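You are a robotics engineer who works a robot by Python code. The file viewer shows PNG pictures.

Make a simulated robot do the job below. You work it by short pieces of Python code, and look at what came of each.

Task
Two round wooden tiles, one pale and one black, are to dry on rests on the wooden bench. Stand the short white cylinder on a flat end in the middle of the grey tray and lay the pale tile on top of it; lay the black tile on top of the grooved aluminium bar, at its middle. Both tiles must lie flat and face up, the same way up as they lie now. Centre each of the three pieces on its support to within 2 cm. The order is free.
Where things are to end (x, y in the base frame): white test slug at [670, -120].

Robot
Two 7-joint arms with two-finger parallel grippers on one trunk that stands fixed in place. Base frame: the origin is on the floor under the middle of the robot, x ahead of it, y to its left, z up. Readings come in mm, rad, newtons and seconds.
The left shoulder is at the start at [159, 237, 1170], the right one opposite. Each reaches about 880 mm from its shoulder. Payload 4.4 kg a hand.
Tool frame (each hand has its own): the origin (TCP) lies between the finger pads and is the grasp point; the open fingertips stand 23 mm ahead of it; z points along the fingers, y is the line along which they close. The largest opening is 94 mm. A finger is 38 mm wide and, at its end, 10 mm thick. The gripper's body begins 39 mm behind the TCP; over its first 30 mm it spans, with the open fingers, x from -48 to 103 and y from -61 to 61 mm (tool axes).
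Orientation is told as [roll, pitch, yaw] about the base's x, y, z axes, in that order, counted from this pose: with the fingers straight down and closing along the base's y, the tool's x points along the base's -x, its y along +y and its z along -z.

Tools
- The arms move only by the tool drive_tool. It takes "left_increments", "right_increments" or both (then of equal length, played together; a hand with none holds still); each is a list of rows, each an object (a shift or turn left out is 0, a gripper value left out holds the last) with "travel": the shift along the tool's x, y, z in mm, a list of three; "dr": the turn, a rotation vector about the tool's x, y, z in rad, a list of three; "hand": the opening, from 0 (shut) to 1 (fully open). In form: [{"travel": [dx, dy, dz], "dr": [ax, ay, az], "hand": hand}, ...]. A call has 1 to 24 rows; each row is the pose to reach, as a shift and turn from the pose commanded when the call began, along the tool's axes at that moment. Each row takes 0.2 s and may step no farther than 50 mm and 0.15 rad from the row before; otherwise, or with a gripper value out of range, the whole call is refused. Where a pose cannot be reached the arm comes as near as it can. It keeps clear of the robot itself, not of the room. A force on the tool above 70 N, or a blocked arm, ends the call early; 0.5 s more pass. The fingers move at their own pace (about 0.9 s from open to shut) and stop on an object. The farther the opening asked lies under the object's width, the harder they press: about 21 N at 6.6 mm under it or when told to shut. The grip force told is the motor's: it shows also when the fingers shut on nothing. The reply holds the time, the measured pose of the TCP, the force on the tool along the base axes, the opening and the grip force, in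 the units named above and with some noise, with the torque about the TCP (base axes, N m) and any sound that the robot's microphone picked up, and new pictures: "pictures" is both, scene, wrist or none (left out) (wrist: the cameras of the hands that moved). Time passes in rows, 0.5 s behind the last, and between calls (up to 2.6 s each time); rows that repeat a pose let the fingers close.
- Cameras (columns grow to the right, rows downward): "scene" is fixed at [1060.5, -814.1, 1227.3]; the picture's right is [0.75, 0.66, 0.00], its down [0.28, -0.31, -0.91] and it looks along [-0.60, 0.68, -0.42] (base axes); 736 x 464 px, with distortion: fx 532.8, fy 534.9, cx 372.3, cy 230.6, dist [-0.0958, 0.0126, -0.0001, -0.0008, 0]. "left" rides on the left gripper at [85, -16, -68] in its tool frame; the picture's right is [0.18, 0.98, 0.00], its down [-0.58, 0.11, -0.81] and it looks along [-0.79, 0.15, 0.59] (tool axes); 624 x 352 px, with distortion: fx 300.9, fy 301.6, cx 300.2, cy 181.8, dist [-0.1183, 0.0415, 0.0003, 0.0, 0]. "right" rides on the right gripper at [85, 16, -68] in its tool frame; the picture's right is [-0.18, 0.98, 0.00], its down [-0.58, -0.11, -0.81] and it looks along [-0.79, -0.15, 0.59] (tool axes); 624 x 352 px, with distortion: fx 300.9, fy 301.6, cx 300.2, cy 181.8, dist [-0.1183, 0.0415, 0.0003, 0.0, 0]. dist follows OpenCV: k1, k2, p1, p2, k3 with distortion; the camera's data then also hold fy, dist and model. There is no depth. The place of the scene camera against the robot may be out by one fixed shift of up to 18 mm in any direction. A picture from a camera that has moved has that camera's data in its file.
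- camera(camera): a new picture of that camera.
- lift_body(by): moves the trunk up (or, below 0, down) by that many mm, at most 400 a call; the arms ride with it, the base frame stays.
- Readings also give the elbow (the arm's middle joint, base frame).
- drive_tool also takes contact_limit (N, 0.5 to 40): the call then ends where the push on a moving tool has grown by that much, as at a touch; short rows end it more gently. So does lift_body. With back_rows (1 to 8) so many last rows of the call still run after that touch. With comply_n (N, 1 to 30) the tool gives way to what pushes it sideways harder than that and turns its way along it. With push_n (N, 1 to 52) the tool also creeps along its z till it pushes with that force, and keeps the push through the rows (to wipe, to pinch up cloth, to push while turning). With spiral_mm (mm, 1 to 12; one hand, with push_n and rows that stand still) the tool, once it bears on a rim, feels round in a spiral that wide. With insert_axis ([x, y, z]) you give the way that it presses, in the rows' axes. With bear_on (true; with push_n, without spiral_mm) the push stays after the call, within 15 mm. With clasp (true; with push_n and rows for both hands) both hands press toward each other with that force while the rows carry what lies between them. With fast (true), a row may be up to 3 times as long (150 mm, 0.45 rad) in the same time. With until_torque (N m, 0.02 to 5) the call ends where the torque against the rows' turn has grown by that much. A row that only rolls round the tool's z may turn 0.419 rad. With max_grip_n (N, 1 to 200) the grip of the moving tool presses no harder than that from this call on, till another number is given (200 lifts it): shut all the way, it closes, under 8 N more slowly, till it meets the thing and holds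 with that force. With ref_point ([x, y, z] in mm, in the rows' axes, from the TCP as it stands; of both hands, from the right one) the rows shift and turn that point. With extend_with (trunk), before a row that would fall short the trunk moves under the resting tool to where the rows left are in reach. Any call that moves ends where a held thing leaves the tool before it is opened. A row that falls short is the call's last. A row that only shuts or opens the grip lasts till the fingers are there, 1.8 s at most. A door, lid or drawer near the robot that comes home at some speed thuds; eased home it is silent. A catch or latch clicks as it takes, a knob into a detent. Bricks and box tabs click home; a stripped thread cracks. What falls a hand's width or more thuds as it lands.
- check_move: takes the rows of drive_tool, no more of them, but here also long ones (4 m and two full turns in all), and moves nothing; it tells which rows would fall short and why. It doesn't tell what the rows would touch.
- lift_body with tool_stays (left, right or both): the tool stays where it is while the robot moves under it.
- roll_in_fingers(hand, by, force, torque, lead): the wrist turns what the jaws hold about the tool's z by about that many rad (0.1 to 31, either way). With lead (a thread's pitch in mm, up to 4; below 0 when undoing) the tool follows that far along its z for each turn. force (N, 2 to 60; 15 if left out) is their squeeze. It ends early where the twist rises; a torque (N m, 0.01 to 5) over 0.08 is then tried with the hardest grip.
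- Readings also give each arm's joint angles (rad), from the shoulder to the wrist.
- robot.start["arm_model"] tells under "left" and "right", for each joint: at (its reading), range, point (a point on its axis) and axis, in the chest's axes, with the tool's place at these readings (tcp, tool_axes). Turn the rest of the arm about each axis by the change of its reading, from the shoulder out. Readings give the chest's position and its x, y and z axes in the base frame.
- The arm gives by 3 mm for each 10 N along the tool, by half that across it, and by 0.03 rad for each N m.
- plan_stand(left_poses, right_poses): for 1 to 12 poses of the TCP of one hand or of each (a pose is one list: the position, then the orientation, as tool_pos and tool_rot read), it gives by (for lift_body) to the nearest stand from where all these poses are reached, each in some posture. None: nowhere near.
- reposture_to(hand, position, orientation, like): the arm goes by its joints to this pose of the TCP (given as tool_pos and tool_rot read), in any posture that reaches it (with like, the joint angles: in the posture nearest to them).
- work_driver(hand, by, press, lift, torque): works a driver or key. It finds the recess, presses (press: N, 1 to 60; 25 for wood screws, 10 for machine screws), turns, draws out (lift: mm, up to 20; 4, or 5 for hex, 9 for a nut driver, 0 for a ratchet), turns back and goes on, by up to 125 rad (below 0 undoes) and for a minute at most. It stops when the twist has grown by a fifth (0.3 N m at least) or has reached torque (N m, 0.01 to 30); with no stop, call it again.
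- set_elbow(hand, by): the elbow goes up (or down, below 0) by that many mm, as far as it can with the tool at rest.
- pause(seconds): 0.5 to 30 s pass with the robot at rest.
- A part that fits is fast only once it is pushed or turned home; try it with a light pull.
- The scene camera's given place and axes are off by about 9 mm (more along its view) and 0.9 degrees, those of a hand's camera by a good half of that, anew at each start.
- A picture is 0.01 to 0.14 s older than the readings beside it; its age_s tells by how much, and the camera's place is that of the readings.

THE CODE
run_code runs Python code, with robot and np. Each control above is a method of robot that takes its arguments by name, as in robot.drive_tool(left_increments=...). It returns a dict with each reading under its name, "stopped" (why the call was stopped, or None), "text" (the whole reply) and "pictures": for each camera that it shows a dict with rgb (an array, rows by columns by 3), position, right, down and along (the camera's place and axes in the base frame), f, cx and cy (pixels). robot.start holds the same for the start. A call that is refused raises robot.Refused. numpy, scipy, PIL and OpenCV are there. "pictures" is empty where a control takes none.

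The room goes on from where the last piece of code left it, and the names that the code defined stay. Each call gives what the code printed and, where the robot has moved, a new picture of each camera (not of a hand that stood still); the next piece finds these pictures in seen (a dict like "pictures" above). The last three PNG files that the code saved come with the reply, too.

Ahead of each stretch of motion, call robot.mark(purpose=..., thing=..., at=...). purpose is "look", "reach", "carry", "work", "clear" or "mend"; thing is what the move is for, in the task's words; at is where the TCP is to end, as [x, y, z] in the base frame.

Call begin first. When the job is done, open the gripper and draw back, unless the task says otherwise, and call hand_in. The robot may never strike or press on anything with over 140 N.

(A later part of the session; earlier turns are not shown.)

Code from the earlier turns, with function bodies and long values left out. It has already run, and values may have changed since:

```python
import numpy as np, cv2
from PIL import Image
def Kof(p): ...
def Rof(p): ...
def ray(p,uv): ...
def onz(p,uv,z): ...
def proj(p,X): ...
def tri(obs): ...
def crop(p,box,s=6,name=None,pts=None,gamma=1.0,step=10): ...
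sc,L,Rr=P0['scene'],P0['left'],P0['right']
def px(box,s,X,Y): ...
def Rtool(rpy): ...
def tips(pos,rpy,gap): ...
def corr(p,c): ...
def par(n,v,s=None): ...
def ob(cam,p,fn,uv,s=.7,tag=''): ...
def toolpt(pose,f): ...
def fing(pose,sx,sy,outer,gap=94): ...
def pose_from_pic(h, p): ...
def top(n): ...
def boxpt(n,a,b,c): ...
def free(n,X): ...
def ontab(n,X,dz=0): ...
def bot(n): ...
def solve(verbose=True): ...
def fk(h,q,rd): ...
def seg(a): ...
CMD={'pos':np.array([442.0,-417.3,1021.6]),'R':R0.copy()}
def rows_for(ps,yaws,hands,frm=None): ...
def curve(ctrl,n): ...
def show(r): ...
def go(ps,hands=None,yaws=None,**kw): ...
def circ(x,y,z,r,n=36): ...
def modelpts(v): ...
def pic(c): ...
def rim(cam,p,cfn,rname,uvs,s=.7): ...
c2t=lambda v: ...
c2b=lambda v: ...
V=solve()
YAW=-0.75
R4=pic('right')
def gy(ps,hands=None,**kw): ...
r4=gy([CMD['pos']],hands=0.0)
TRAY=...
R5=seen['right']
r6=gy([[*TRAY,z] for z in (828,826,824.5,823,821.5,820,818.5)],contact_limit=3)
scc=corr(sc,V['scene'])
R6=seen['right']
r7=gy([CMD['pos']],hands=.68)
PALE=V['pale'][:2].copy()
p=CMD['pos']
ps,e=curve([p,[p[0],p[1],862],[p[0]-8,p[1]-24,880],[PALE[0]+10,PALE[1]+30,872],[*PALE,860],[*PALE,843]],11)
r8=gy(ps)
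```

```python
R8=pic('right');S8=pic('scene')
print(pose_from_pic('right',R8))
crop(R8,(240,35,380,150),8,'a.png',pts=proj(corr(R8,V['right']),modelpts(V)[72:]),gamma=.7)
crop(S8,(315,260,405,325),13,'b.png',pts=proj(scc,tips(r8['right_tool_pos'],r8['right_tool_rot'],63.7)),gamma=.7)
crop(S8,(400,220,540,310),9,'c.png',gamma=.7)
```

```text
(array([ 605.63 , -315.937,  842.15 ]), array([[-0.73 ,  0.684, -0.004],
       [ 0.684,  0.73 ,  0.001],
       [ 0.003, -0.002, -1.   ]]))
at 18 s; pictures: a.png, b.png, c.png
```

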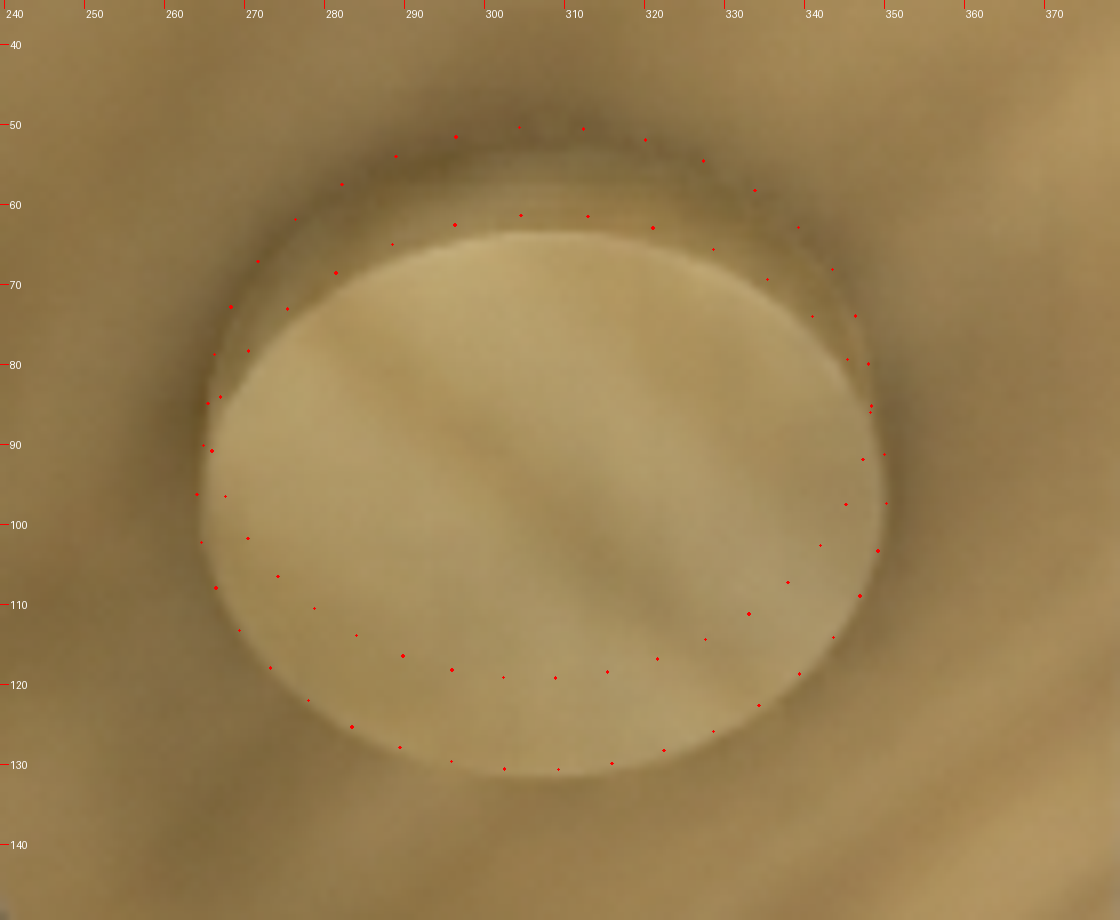

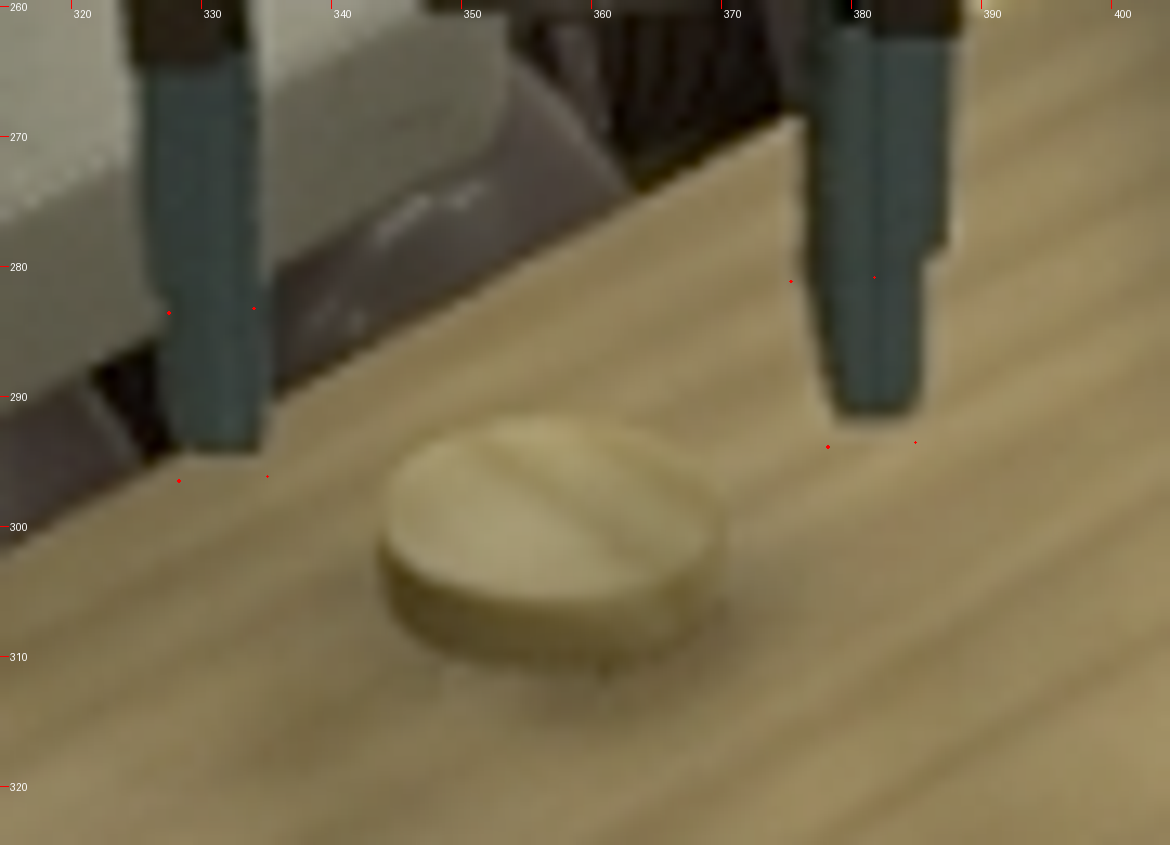

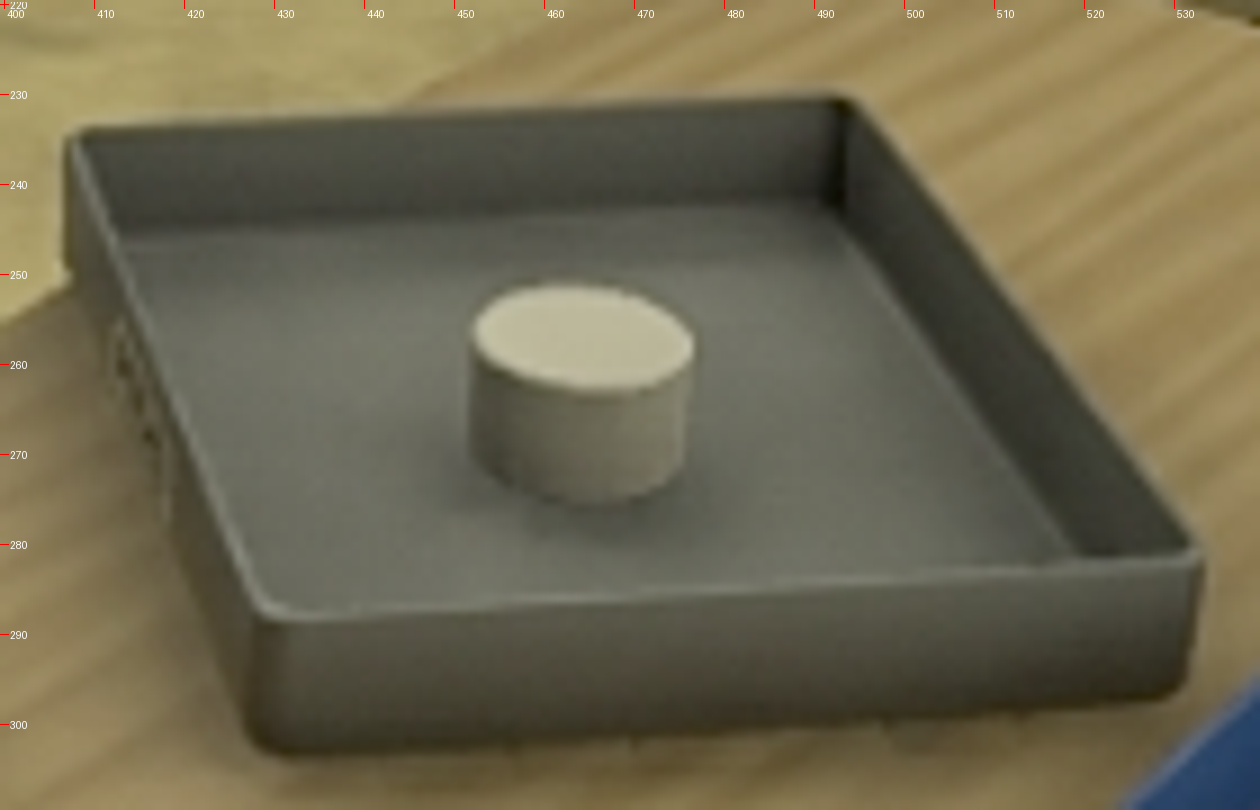

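```python
par('d8',[0,0,0],.8);par('d4',[0,0,0],.8);par('cyl3',[672,-119,3],[10,10,1.2])
sh=lambda fn,n:(lambda v:fn(v)-v[n])
rim('right',R8,sh(top('pale'),'d8'),'pale_r',[px((240,35),8,*q) for q in [(202,515),(232,398),(330,291),(440,244),(550,231),(690,257),(810,335),(886,495),(838,637),(700,743),(545,777),(390,749),(265,665)]],.6)
rim('right',R8,sh(bot('pale'),'d8'),'pale_r',[px((240,35),8,*q) for q in [(270,262),(410,168),(550,146),(700,177),(820,262)]],1)
rim('right',R4,sh(c2b,'d4'),'cyl_r',[px((180,60),5,*q) for q in [(418,238),(490,148),(650,99),(800,145),(876,230)]],1)
par('cyl_rt',19,.4)
rim('right',R4,sh(c2t,'d4'),'cyl_rt',[px((180,60),5,*q) for q in [(398,480),(480,366),(650,321),(820,370),(900,480),(820,600),(650,646),(480,603)]],.8)
p8=((np.array(r8['right_tool_pos'])+pose_from_pic('right',R8)[0])/2,Rtool(r8['right_tool_rot']))
for a,q in [((-1,-1,1),(178,457)),((-1,-1,0),(262,453)),((-1,1,0),(834,420)),((-1,1,1),(918,416))]: ob('scene',S8,fing(p8,*a,gap=63.7),px((315,260),13,*q),.7,'f8')
c3t=lambda v:np.r_[v['cyl3'][:2],v['zt'][0]+v['cyl'][2]+v['cyl3'][2]]
ob('scene',S8,c3t,px((400,220),9,584,337),.5,'cyl3')
V=solve();scc=corr(sc,V['scene'])
```

```text
scene [  7.805   9.27  -19.591  -0.007  -0.011  -0.007] +- [1.879 2.027 1.433 0.002 0.002 0.002]
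left [-0.414 -3.379 -1.317 -0.002 -0.002  0.011] +- [0.288 0.544 0.601 0.002 0.002 0.002]
right [-2.491 -0.178 -5.872  0.002  0.004 -0.007] +- [0.266 0.551 0.618 0.002 0.002 0.001]
fing [18.11  22.413 47.272 57.035] +- [0.218 0.591 0.232 0.459]
bolt [ 26.664 -47.808  21.238  38.707] +- [0.85  0.646 0.304 0.539]
body [ 25.94  -38.914  46.498] +- [1.061 0.681 0.771]
zt [791.46] +- [0.797]
cyl [588.058 107.308  24.141] +- [0.87  0.759 0.464]
pale [ 605.654 -314.702    8.724] +- [0.524 0.578 0.392]
black [ 735.632 -337.461    8.79 ] +- [0.852 0.919 0.786]
bar [ 694.339 -465.511    0.992  119.446   39.236   38.216] +- [0.732 0.65  0.006 0.543 0.873 0.533]
tray [ 673.468 -117.533    0.819  163.824  193.176   28.447] +- [0.828 0.937 0.005 1.224 1.891 0.844]
cloth [ 778.166 -380.994] +- [1.062 1.037]
tc [ 552.848 -628.278] +- [1.938 1.408]
nut1 [ 879.297 -336.988  802.384] +- [1.159 1.438 1.438]
nut2 [ 875.445 -287.723  802.622] +- [1.14  1.452 1.415]
cyl_r [20.299] +- [0.357]
pale_r [19.946] +- [0.16]
black_r [20.] +- [1.]
cyl2 [655.156  58.356] +- [0.65  0.636]
tc2 [552.484 166.948] +- [1.126 1.063]
d8 [-0.193  0.483 -0.116] +- [0.493 0.55  0.669]
d4 [ 0.474 -1.094  0.609] +- [0.563 0.59  0.632]
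cyl3 [ 673.403 -119.551    2.966] +- [1.713 2.701 1.169]
cyl_rt [19.329] +- [0.208]
right bar [333.929 194.071] [-0.447 -1.049]
scene tc [151. 394.] [-0.568 -2.17 ]
right tc [157.5 101.5] [-0.013  1.728]
scene cyl2 [504.1 223.4] [0.804 0.427]
scene f8 [378.654 291.808] [-0.256  0.973]
scene f8 [385.115 291.5  ] [-0.185  0.926]
cost 36.91610040383816 288 78
at 18 s; pictures: none, as the robot has not moved
```

```python
PALE=np.array([605.6,-313.8])
r9=gy([[*PALE,z] for z in (838,833,828,823,819.5,817)],contact_limit=4);show(r9)
if r9['stopped'] is None:
    r10=gy([CMD['pos']],hands=0.0);show(r10)
```

```text
{'stopped': None, 'clock': 19.7, 'right_tool_pos': [605.2, -313.8, 815.1], 'right_tool_rot': [-0.002, -0.001, -0.752], 'right_contact_force': [0.4, -0.3, 0.4], 'right_finger_gap': 63.5, 'right_finger_force': 0.2, 'right_elbow': [336.9, -529.7, 1001.7], 'left_elbow': [490.1, 407.7, 1204.2], 'left_tool_pos': [454.0, 66.2, 1087.6], 'left_contact_force': [0.1, 0.7, 0.4], 'chest position': [111.6, 0.7, 1159.0]}
{'stopped': None, 'clock': 20.6, 'right_tool_pos': [605.1, -314.6, 816.7], 'right_tool_rot': [-0.002, -0.001, -0.752], 'right_contact_force': [0.4, -0.4, 0.9], 'right_finger_gap': 39.8, 'right_finger_force': 20.5, 'right_elbow': [335.8, -530.1, 999.9], 'left_elbow': [490.1, 407.7, 1204.2], 'left_tool_pos': [453.9, 66.2, 1087.6], 'left_contact_force': [0.1, -0.3, 0.7], 'chest position': [111.5, 0.7, 1159.1]}
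at 21 s; pictures: scene, right
```

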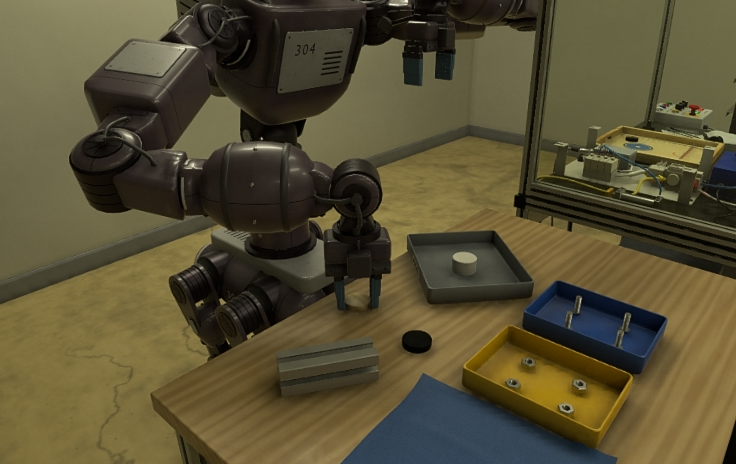

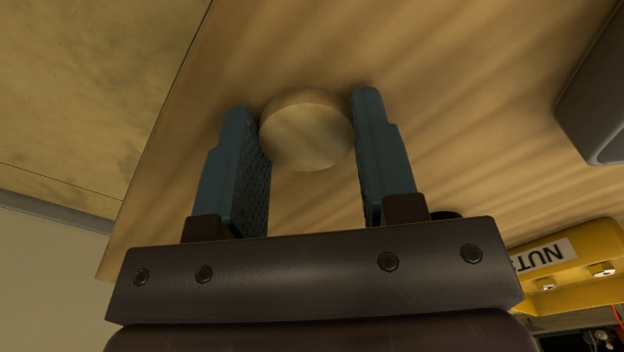

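```python
R10=seen['right']
CYL=np.array([672.5,-118.3]);p=CMD['pos']
robot.mark(purpose='carry',thing='pale tile',at=[*map(float,CYL),845])
ps,e=curve([p,[p[0],p[1],848],[p[0]+10,p[1]+30,876],[CYL[0]-9,CYL[1]-28,882],[*CYL,872],[*CYL,856]],11)
print(ps)
r11=gy(ps);show(r11)
```

```text
[[ 605.679 -313.563  824.521]
 [ 606.945 -309.766  844.581]
 [ 612.402 -293.457  865.754]
 [ 621.357 -267.415  873.822]
 [ 630.72  -240.422  877.358]
 [ 640.168 -213.276  879.076]
 [ 649.619 -186.088  879.962]
 [ 659.021 -158.871  879.971]
 [ 667.893 -132.632  877.115]
 [ 672.208 -119.21   863.442]
 [ 672.5   -118.3    856.   ]]
{'stopped': None, 'clock': 23.2, 'right_tool_pos': [672.1, -119.5, 855.0], 'right_tool_rot': [-0.002, -0.001, -0.752], 'right_contact_force': [0.5, -0.3, 0.4], 'right_finger_gap': 39.8, 'right_finger_force': 20.6, 'right_elbow': [454.7, -384.1, 982.1], 'left_elbow': [490.1, 407.7, 1204.2], 'left_tool_pos': [453.8, 66.3, 1087.9], 'left_contact_force': [0.2, -0.6, -0.3], 'chest position': [111.6, 0.7, 1158.8]}
at 23 s; pictures: scene, right
```

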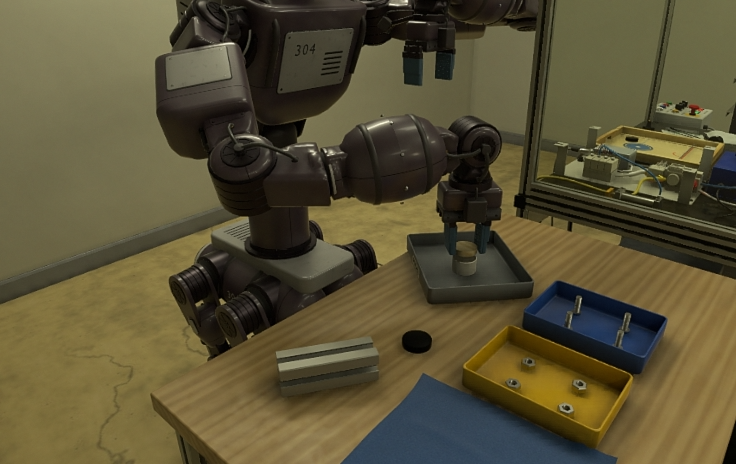

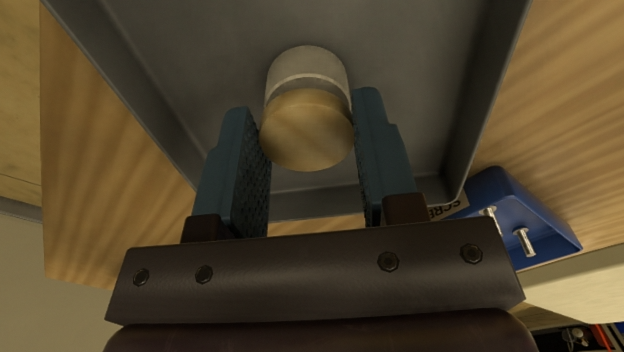

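```python
R11=pic('right');S11=pic('scene');q=corr(R11,V['right']);t=pose_from_pic('right',R11)[0];print(t)
m=np.vstack([circ(*t[:2],t[2]-25,20),circ(*t[:2],t[2]-16.2,20),circ(*t[:2],t[2]-855.2+819.5,19),circ(*t[:2],t[2]-855.2+795.5,20)])
crop(R11,(230,30,390,185),7,'a.png',pts=proj(q,m),gamma=.7)
crop(S11,(430,215,510,285),13,'b.png',gamma=.7)
```

```text
[ 671.687 -119.399  855.131]
at 23 s; pictures: a.png, b.png
```

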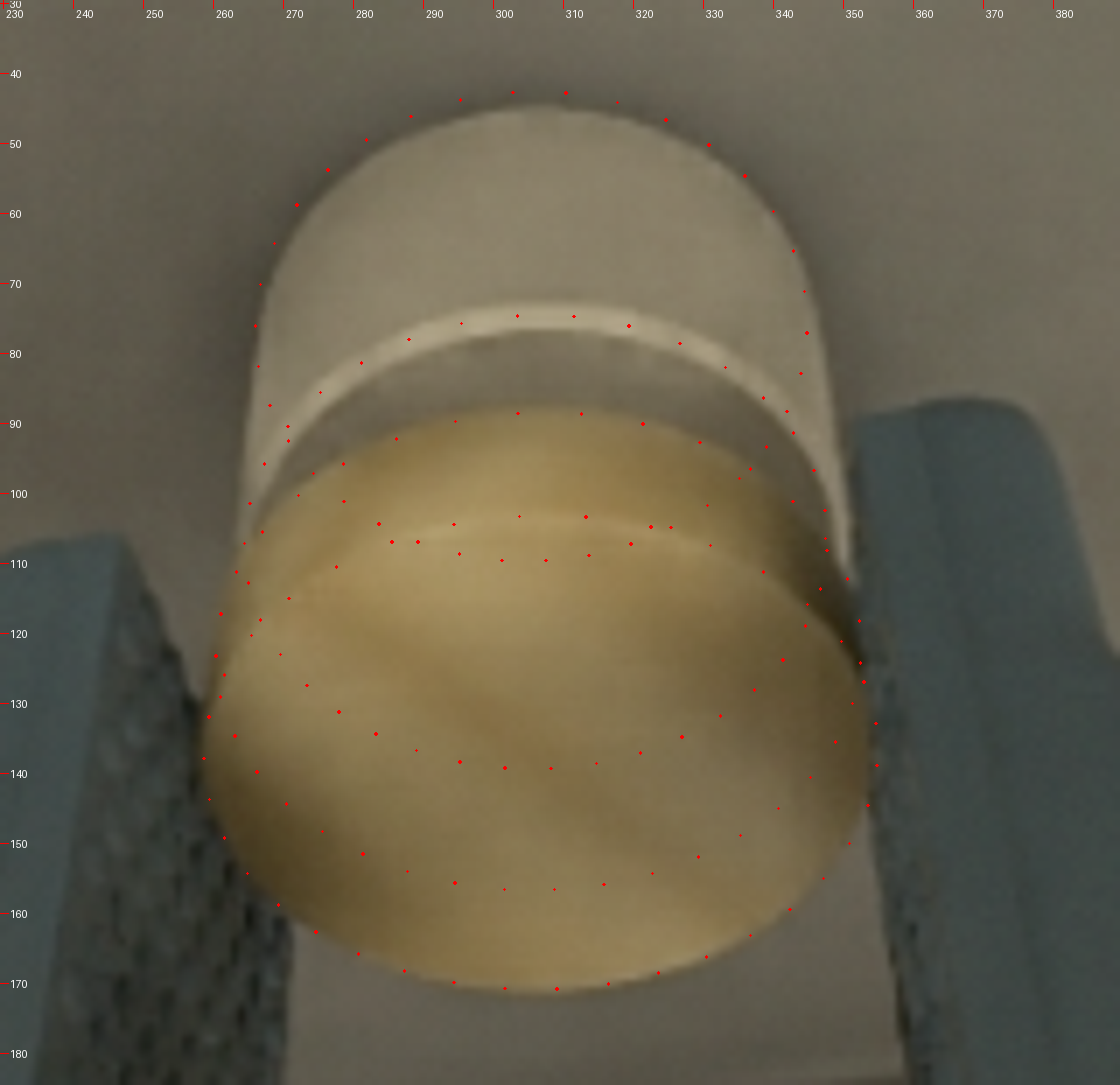

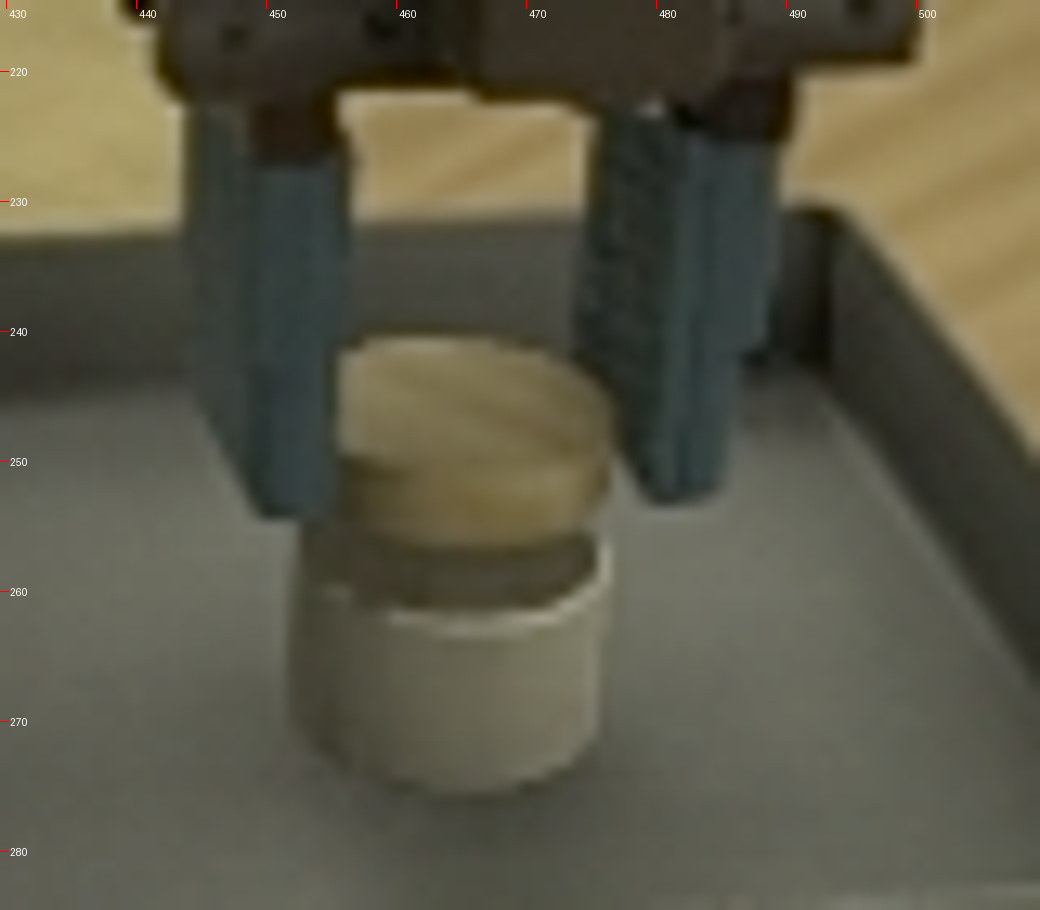

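```python
CYL=np.array([673.2,-118.6])
r12=gy([[*CYL,z] for z in (852,848.5,846.5,845,843.7,842.4,841,839.7)],contact_limit=2.5);show(r12)
```

```text
{'stopped': "stopped in row 6 (right hand): the force on the tool changed by as much as was asked; the commanded pose now lies on the row's line, as far along as the tool got", 'clock': 24.9, 'right_tool_pos': [673.6, -120.8, 845.9], 'right_tool_rot': [-0.002, -0.001, -0.752], 'right_contact_force': [0.0, 0.0, 0.4], 'right_finger_gap': 39.8, 'right_finger_force': 20.9, 'right_elbow': [451.6, -384.5, 980.1], 'left_elbow': [489.5, 409.2, 1203.2], 'left_tool_pos': [453.8, 66.2, 1087.5], 'left_contact_force': [-1.1, -0.3, -0.5], 'chest position': [111.6, 0.7, 1158.8]}
at 25 s; pictures: scene, right
```

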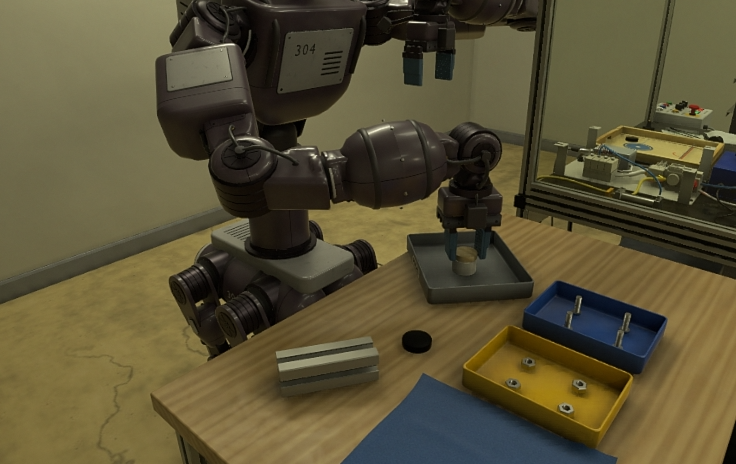

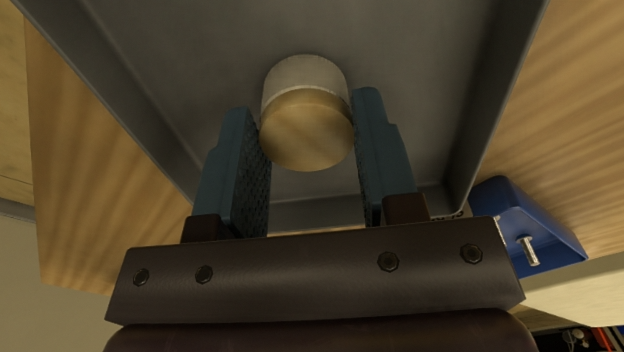

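```python
print(pose_from_pic('right',seen['right'])[0])
CMD['pos']=np.array([673.0,-119.8,845.2])
robot.mark(purpose='clear',thing='pale tile',at=[674,-122,880])
r13=gy([CMD['pos']],hands=.68);show(r13)
BLK=np.array([735.4,-337.3]);p=CMD['pos']
ps,e=curve([p,[p[0],p[1],880],[p[0]+8,p[1]-24,894],[BLK[0]-9,BLK[1]+32,876],[*BLK,864],[*BLK,843]],11)
print(ps)
robot.mark(purpose='reach',thing='black tile',at=[*map(float,BLK),816])
r14=gy(ps);show(r14)
```

```text
[ 671.949 -119.246  845.979]
{'stopped': None, 'clock': 25.6, 'right_tool_pos': [673.6, -120.8, 845.9], 'right_tool_rot': [-0.002, -0.001, -0.752], 'right_contact_force': [-0.6, -0.2, -0.1], 'right_finger_gap': 63.9, 'right_finger_force': 0.0, 'right_elbow': [451.6, -384.5, 980.1], 'left_elbow': [490.7, 406.3, 1202.4], 'left_tool_pos': [453.9, 66.2, 1087.7], 'left_contact_force': [0.3, -0.2, -0.3], 'chest position': [111.7, 0.7, 1158.8]}
[[ 673.061 -119.984  853.384]
 [ 674.238 -123.514  875.314]
 [ 681.391 -146.235  889.825]
 [ 690.063 -176.313  889.348]
 [ 698.576 -206.355  886.91 ]
 [ 707.015 -236.343  883.662]
 [ 715.433 -266.287  879.987]
 [ 723.827 -296.144  875.618]
 [ 731.795 -324.482  868.575]
 [ 735.202 -336.597  851.141]
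 [ 735.4   -337.3    843.   ]]
{'stopped': None, 'clock': 28.2, 'right_tool_pos': [734.0, -336.7, 843.4], 'right_tool_rot': [-0.002, 0.001, -0.752], 'right_contact_force': [0.1, 0.5, 0.6], 'right_finger_gap': 63.9, 'right_finger_force': 0.0, 'right_elbow': [418.3, -470.8, 1012.8], 'left_elbow': [491.5, 405.0, 1204.6], 'left_tool_pos': [453.6, 66.2, 1088.0], 'left_contact_force': [-0.4, 0.3, 0.5], 'chest position': [111.7, 0.7, 1158.6]}
at 28 s; pictures: scene, right
```

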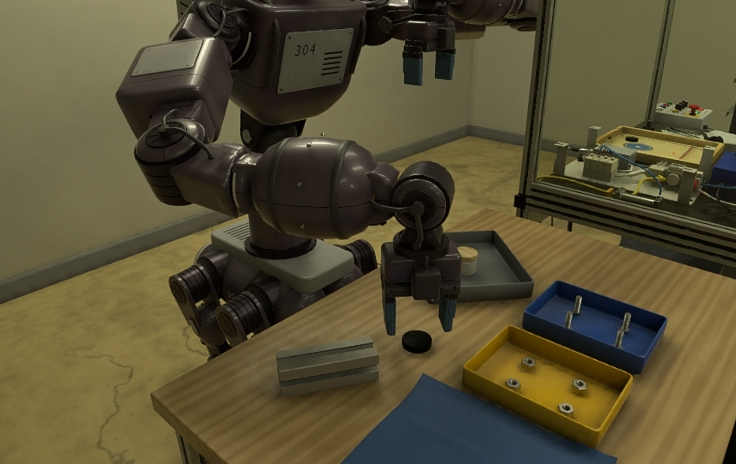

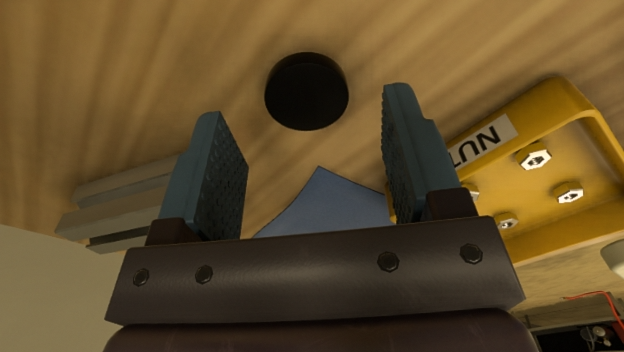

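```python
R14=seen['right'];print(pose_from_pic('right',R14)[0])
crop(R14,(30,30,400,280),4,'a.png',pts=proj(corr(R14,V['right']),modelpts(V)[72:]),gamma=.6,step=20)
BLK=np.array([735.6,-337.4])
r15=gy([[*BLK,z] for z in (838,833,828,823,819,816.4)],contact_limit=4);show(r15)
if r15['stopped'] is None:
    r16=gy([CMD['pos']],hands=0.0);show(r16)
```

```text
[ 734.37  -335.486  844.003]
{'stopped': None, 'clock': 29.9, 'right_tool_pos': [735.7, -337.4, 816.3], 'right_tool_rot': [-0.002, -0.001, -0.752], 'right_contact_force': [0.8, -0.6, -0.2], 'right_finger_gap': 63.9, 'right_finger_force': 0.1, 'right_elbow': [414.0, -462.7, 1000.9], 'left_elbow': [493.8, 406.6, 1201.5], 'left_tool_pos': [453.9, 66.2, 1087.7], 'left_contact_force': [0.3, -0.3, 0.4], 'chest position': [111.9, 0.6, 1158.6]}
{'stopped': None, 'clock': 30.9, 'right_tool_pos': [735.7, -337.4, 816.4], 'right_tool_rot': [-0.002, -0.001, -0.752], 'right_contact_force': [0.3, -0.4, -0.2], 'right_finger_gap': 39.8, 'right_finger_force': 21.0, 'right_elbow': [414.0, -462.7, 1000.9], 'left_elbow': [493.8, 406.6, 1201.5], 'left_tool_pos': [453.8, 66.3, 1087.6], 'left_contact_force': [0.1, 0.1, 0.5], 'chest position': [111.9, 0.7, 1158.6]}
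at 31 s; pictures: scene, right, a.png
```

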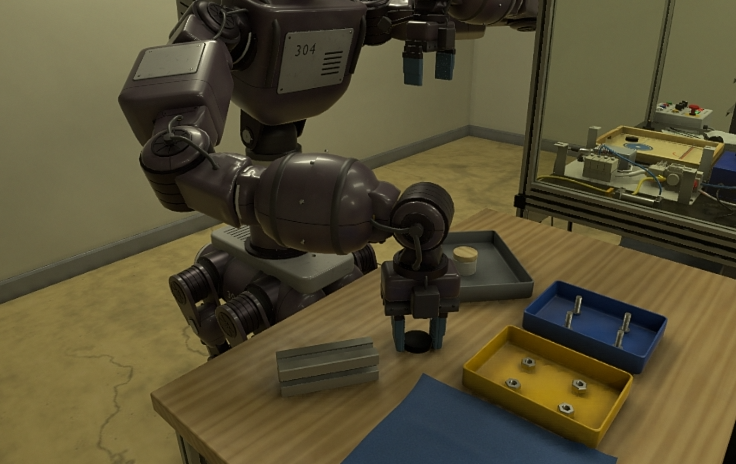

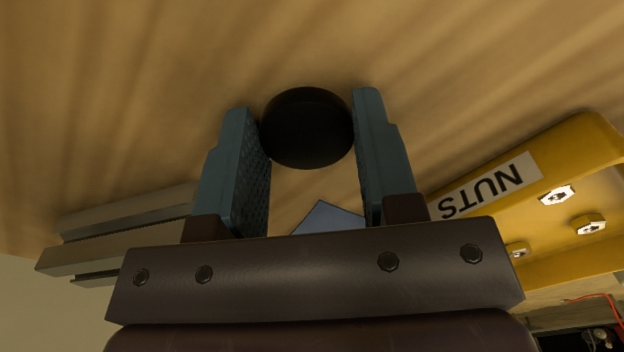

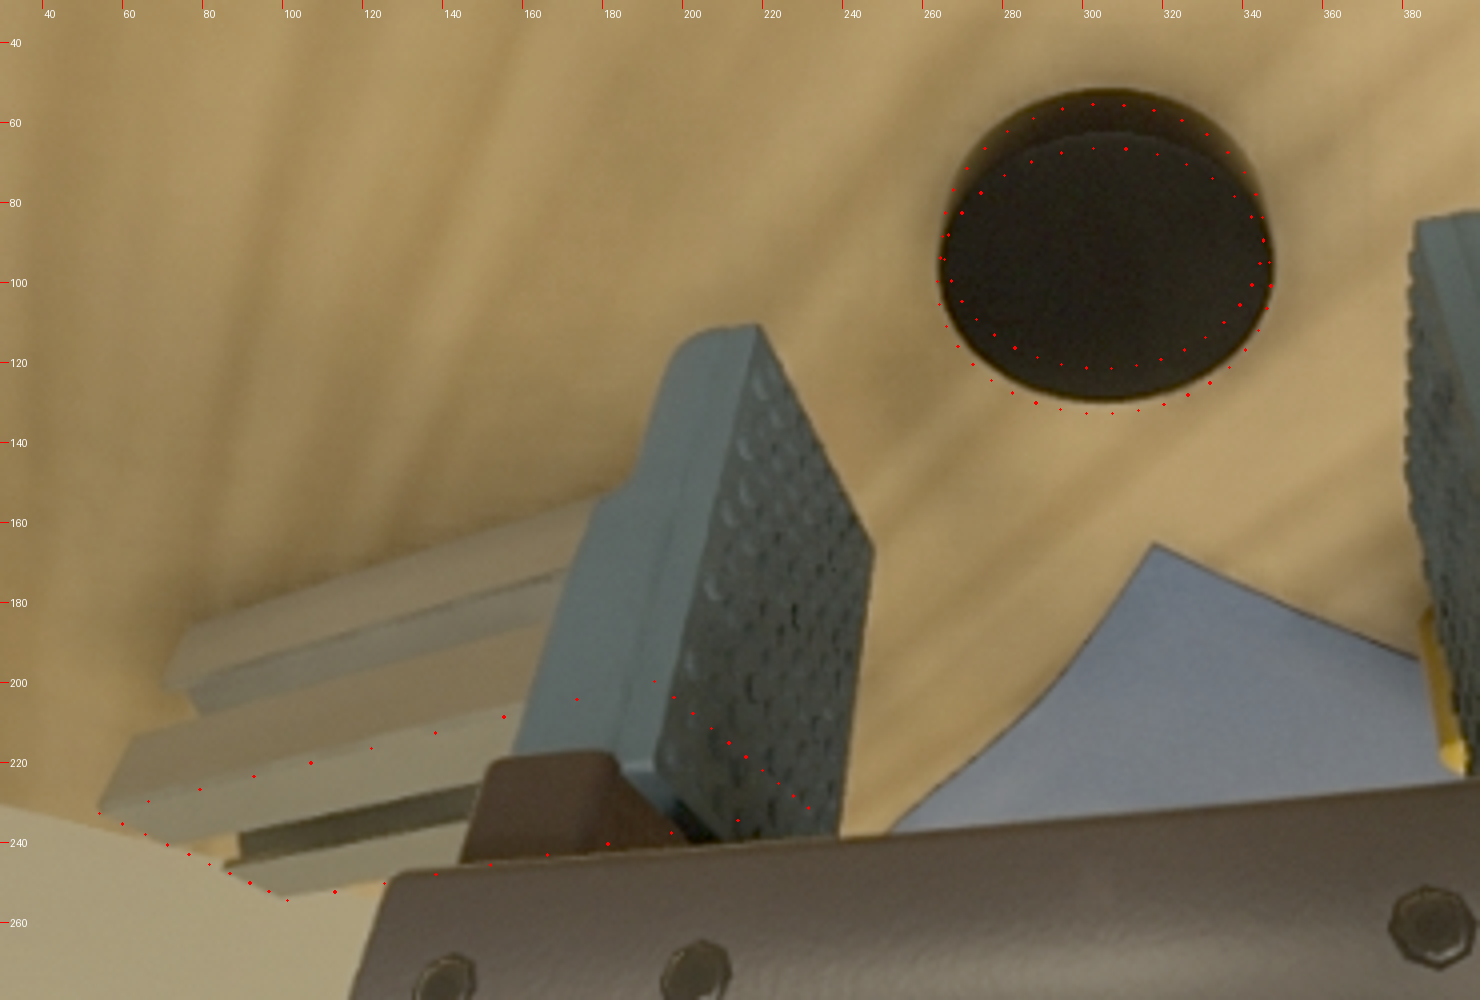

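```python
BAR=np.array([694.6,-465.8]);p=CMD['pos']
robot.mark(purpose='carry',thing='black tile',at=[*map(float,BAR),856])
ps,e=curve([p,[p[0],p[1],866],[p[0]-7,p[1]-22,888],[BAR[0]+7,BAR[1]+22,891],[*BAR,882],[*BAR,867]],10)
print(ps)
r17=gy(ps);show(r17)
```

```text
[[ 735.581 -337.46   823.538]
 [ 735.288 -338.381  842.577]
 [ 733.898 -342.75   866.809]
 [ 728.672 -359.149  883.259]
 [ 721.258 -382.347  888.145]
 [ 713.691 -406.005  889.643]
 [ 706.111 -429.709  889.759]
 [ 698.651 -453.071  887.112]
 [ 694.836 -465.059  874.079]
 [ 694.6   -465.8    867.   ]]
{'stopped': None, 'clock': 33.4, 'right_tool_pos': [695.8, -463.6, 867.9], 'right_tool_rot': [-0.002, -0.001, -0.752], 'right_contact_force': [-0.3, 0.1, -0.5], 'right_finger_gap': 39.8, 'right_finger_force': 21.0, 'right_elbow': [358.1, -534.6, 1044.0], 'left_elbow': [493.3, 406.7, 1205.0], 'left_tool_pos': [453.8, 66.1, 1087.8], 'left_contact_force': [0.7, -0.5, -0.6], 'chest position': [112.0, 0.6, 1158.3]}
at 33 s; pictures: scene, right
```

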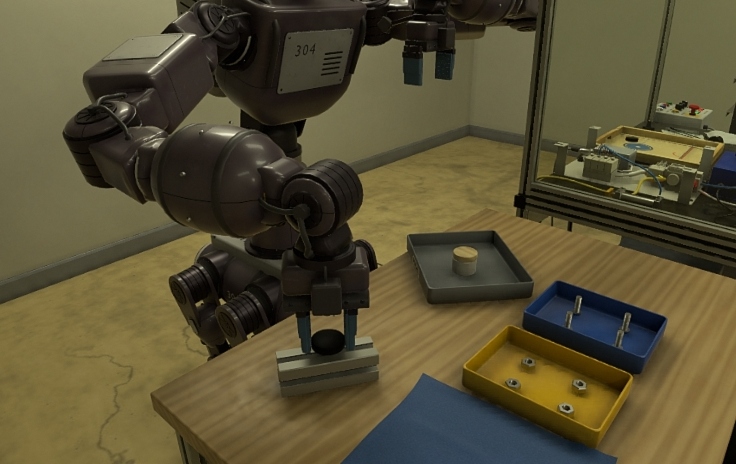

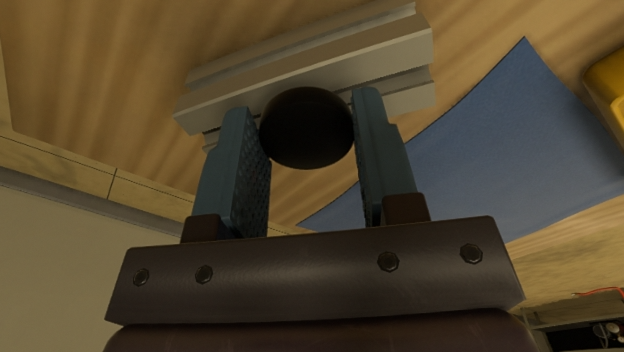

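```python
R17=pic('right');q=corr(R17,V['right']);t=pose_from_pic('right',R17)[0];print(t)
m=np.vstack([circ(*t[:2],t[2]-25,20),circ(*t[:2],t[2]-16.2,20),modelpts(V)[216:256]+[0,0,1.3]])
crop(R17,(160,0,450,190),5,'a.png',pts=proj(q,m),gamma=.7)
cs=np.array([onz(q,uv,831) for uv in [(172,115),(432,28),(437,107),(205,153)]]);print(cs,cs.mean(0))
```

```text
[ 696.412 -462.718  867.469]
[[ 646.338 -502.149  831.   ]
 [ 710.461 -403.877  831.   ]
 [ 744.407 -425.219  831.   ]
 [ 669.85  -518.852  831.   ]] [ 692.764 -462.524  831.   ]
at 33 s; pictures: a.png
```

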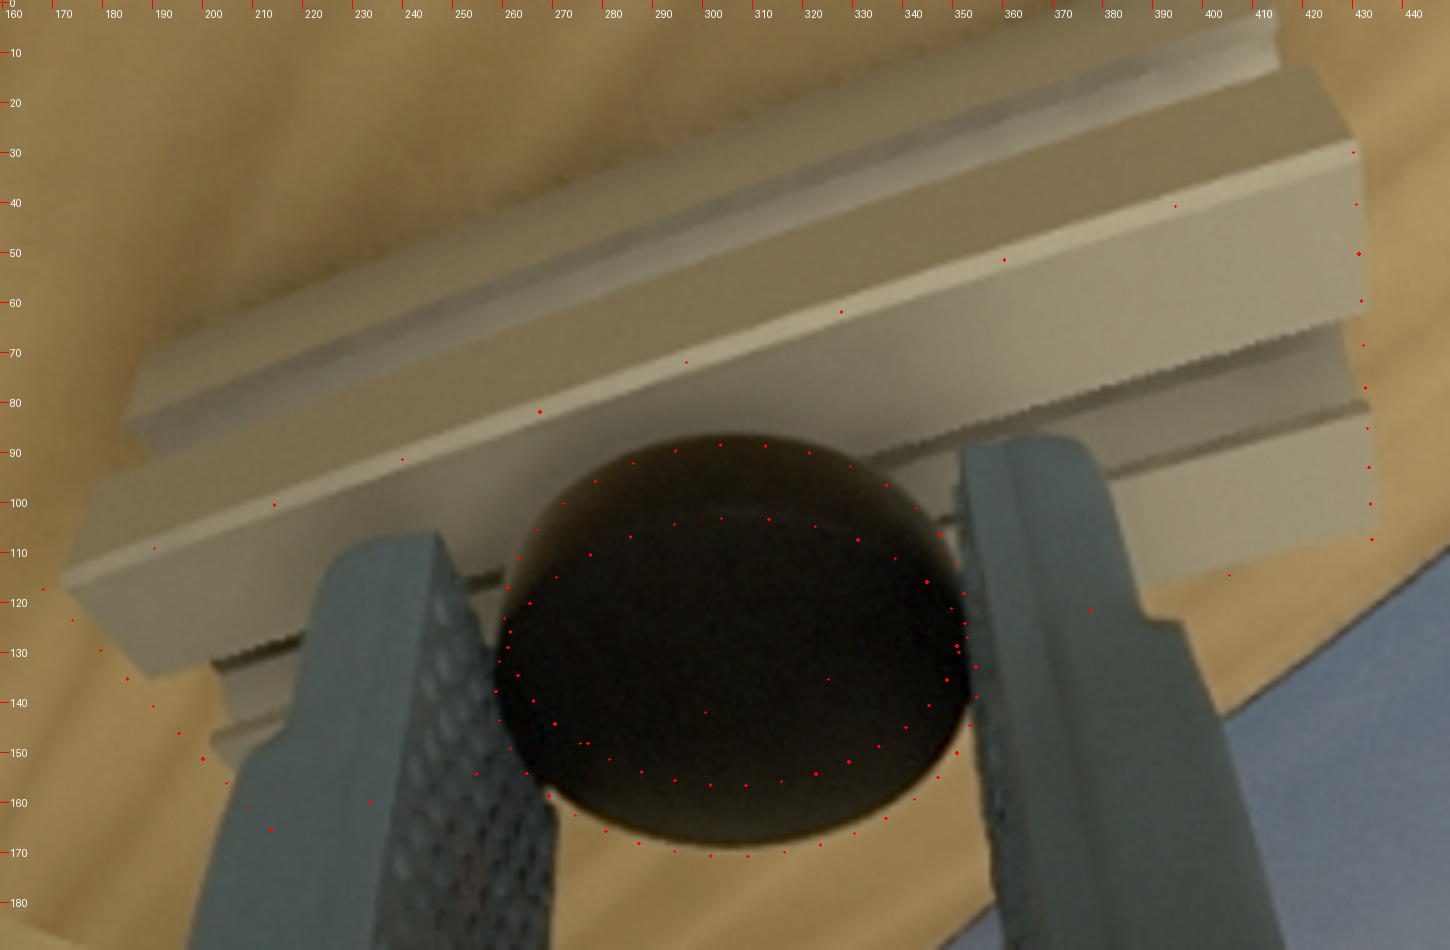

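```python
B2=BAR+[-.3,-1.4]
r18=gy([[*B2,z] for z in (863,859.5,857.5,856,854.7,853.4,852,850.7)],contact_limit=2.5);show(r18)
```

```text
{'stopped': "stopped in row 7 (right hand): the force on the tool changed by as much as was asked; the commanded pose now lies on the row's line, as far along as the tool got", 'clock': 35.4, 'right_tool_pos': [694.2, -465.8, 857.1], 'right_tool_rot': [-0.002, -0.001, -0.752], 'right_contact_force': [0.0, 0.2, 0.4], 'right_finger_gap': 39.8, 'right_finger_force': 21.0, 'right_elbow': [354.8, -533.7, 1040.1], 'left_elbow': [493.3, 406.7, 1205.0], 'left_tool_pos': [453.8, 66.2, 1087.7], 'left_contact_force': [-0.2, -0.7, -0.7], 'chest position': [112.0, 0.7, 1158.2]}
at 35 s; pictures: scene, right
```

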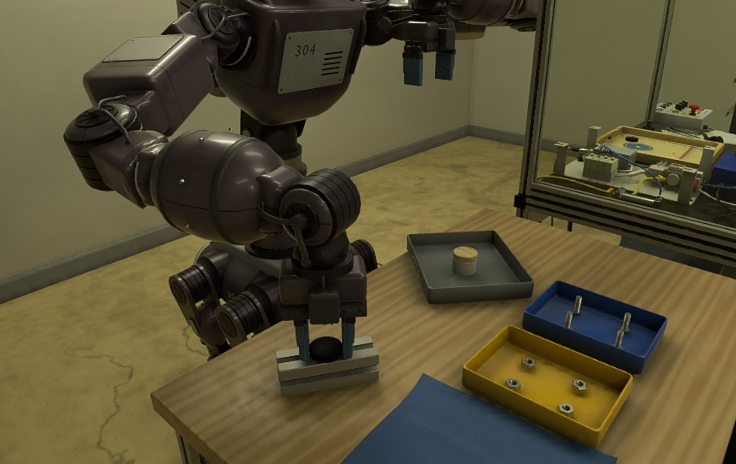

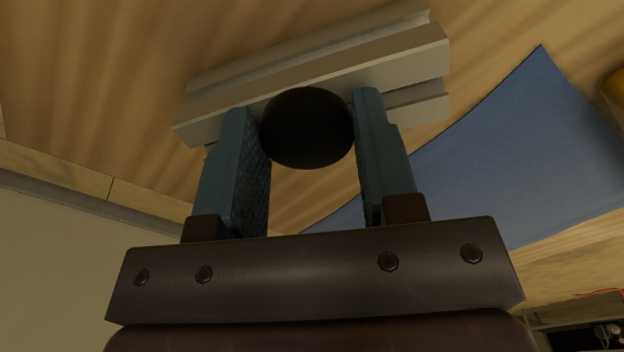

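```python
END=[610,-445,990]
robot.mark(purpose='clear',thing='black tile',at=END)
r19=gy([CMD['pos']],hands=.68);show(r19)
p=CMD['pos']
ps,e=curve([p,[p[0],p[1],900],[p[0]-15,p[1]+4,945],END],7)
r20=gy(ps,hands=[.68,.68,.76,.86,.95,1,1]);show(r20)
```

```text
{'stopped': None, 'clock': 36.1, 'right_tool_pos': [694.2, -465.8, 857.1], 'right_tool_rot': [-0.002, -0.001, -0.752], 'right_contact_force': [-0.3, -0.5, 0.1], 'right_finger_gap': 63.7, 'right_finger_force': 0.1, 'right_elbow': [354.8, -533.7, 1040.1], 'left_elbow': [493.5, 410.1, 1203.9], 'left_tool_pos': [453.8, 66.2, 1087.7], 'left_contact_force': [0.8, 0.7, 0.3], 'chest position': [112.1, 0.7, 1158.3]}
{'stopped': None, 'clock': 37.9, 'right_tool_pos': [610.4, -444.6, 988.0], 'right_tool_rot': [0.001, 0.0, -0.753], 'right_contact_force': [0.5, 0.3, 0.2], 'right_finger_gap': 93.3, 'right_finger_force': 0.0, 'right_elbow': [294.2, -586.6, 1112.9], 'left_elbow': [493.5, 410.1, 1203.9], 'left_tool_pos': [454.0, 66.2, 1087.4], 'left_contact_force': [-1.0, -0.2, 0.0], 'chest position': [112.2, 0.7, 1158.3]}
at 38 s; pictures: scene, right
```

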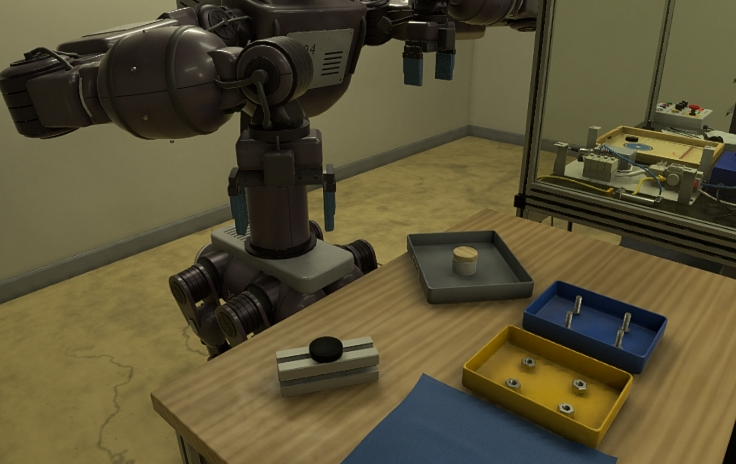

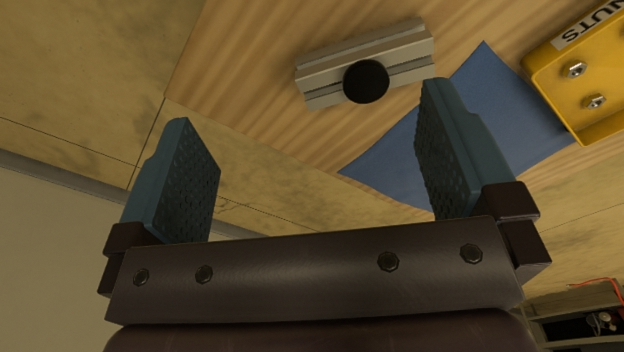

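```python
SF=pic('scene');LF=pic('left');zt=V['zt'][0]
tx,ty=V['tray'][:2];bx,by=V['bar'][:2]
m=np.vstack([circ(tx,ty,zt+4,20),circ(tx,ty,zt+38,20),circ(bx,by,zt+49,20),modelpts(V)[216:]])
crop(SF,(260,215,550,410),5,'a.png',pts=proj(scc,m),gamma=.7,step=20)
crop(LF,(50,0,250,150),6,'b.png',pts=proj(corr(LF,V['left']),m),gamma=.7,step=20)
d=np.abs(SF['rgb'].astype(int)-sc['rgb']).max(2);Image.fromarray(np.clip(d*4,0,255).astype(np.uint8)).save('c.png')
print('pale',onz(scc,(465,252.3),zt+38),'black',onz(scc,(325.5,346.3),zt+49),'bar',bx,by,'tray',tx,ty)
```

```text
pale [ 675.946 -123.134  829.46 ] black [ 695.091 -467.34   840.46 ] bar 694.3386808326452 -465.51125471275907 tray 673.4682756978752 -117.53296759319052
at 38 s; pictures: a.png, b.png, c.png
```

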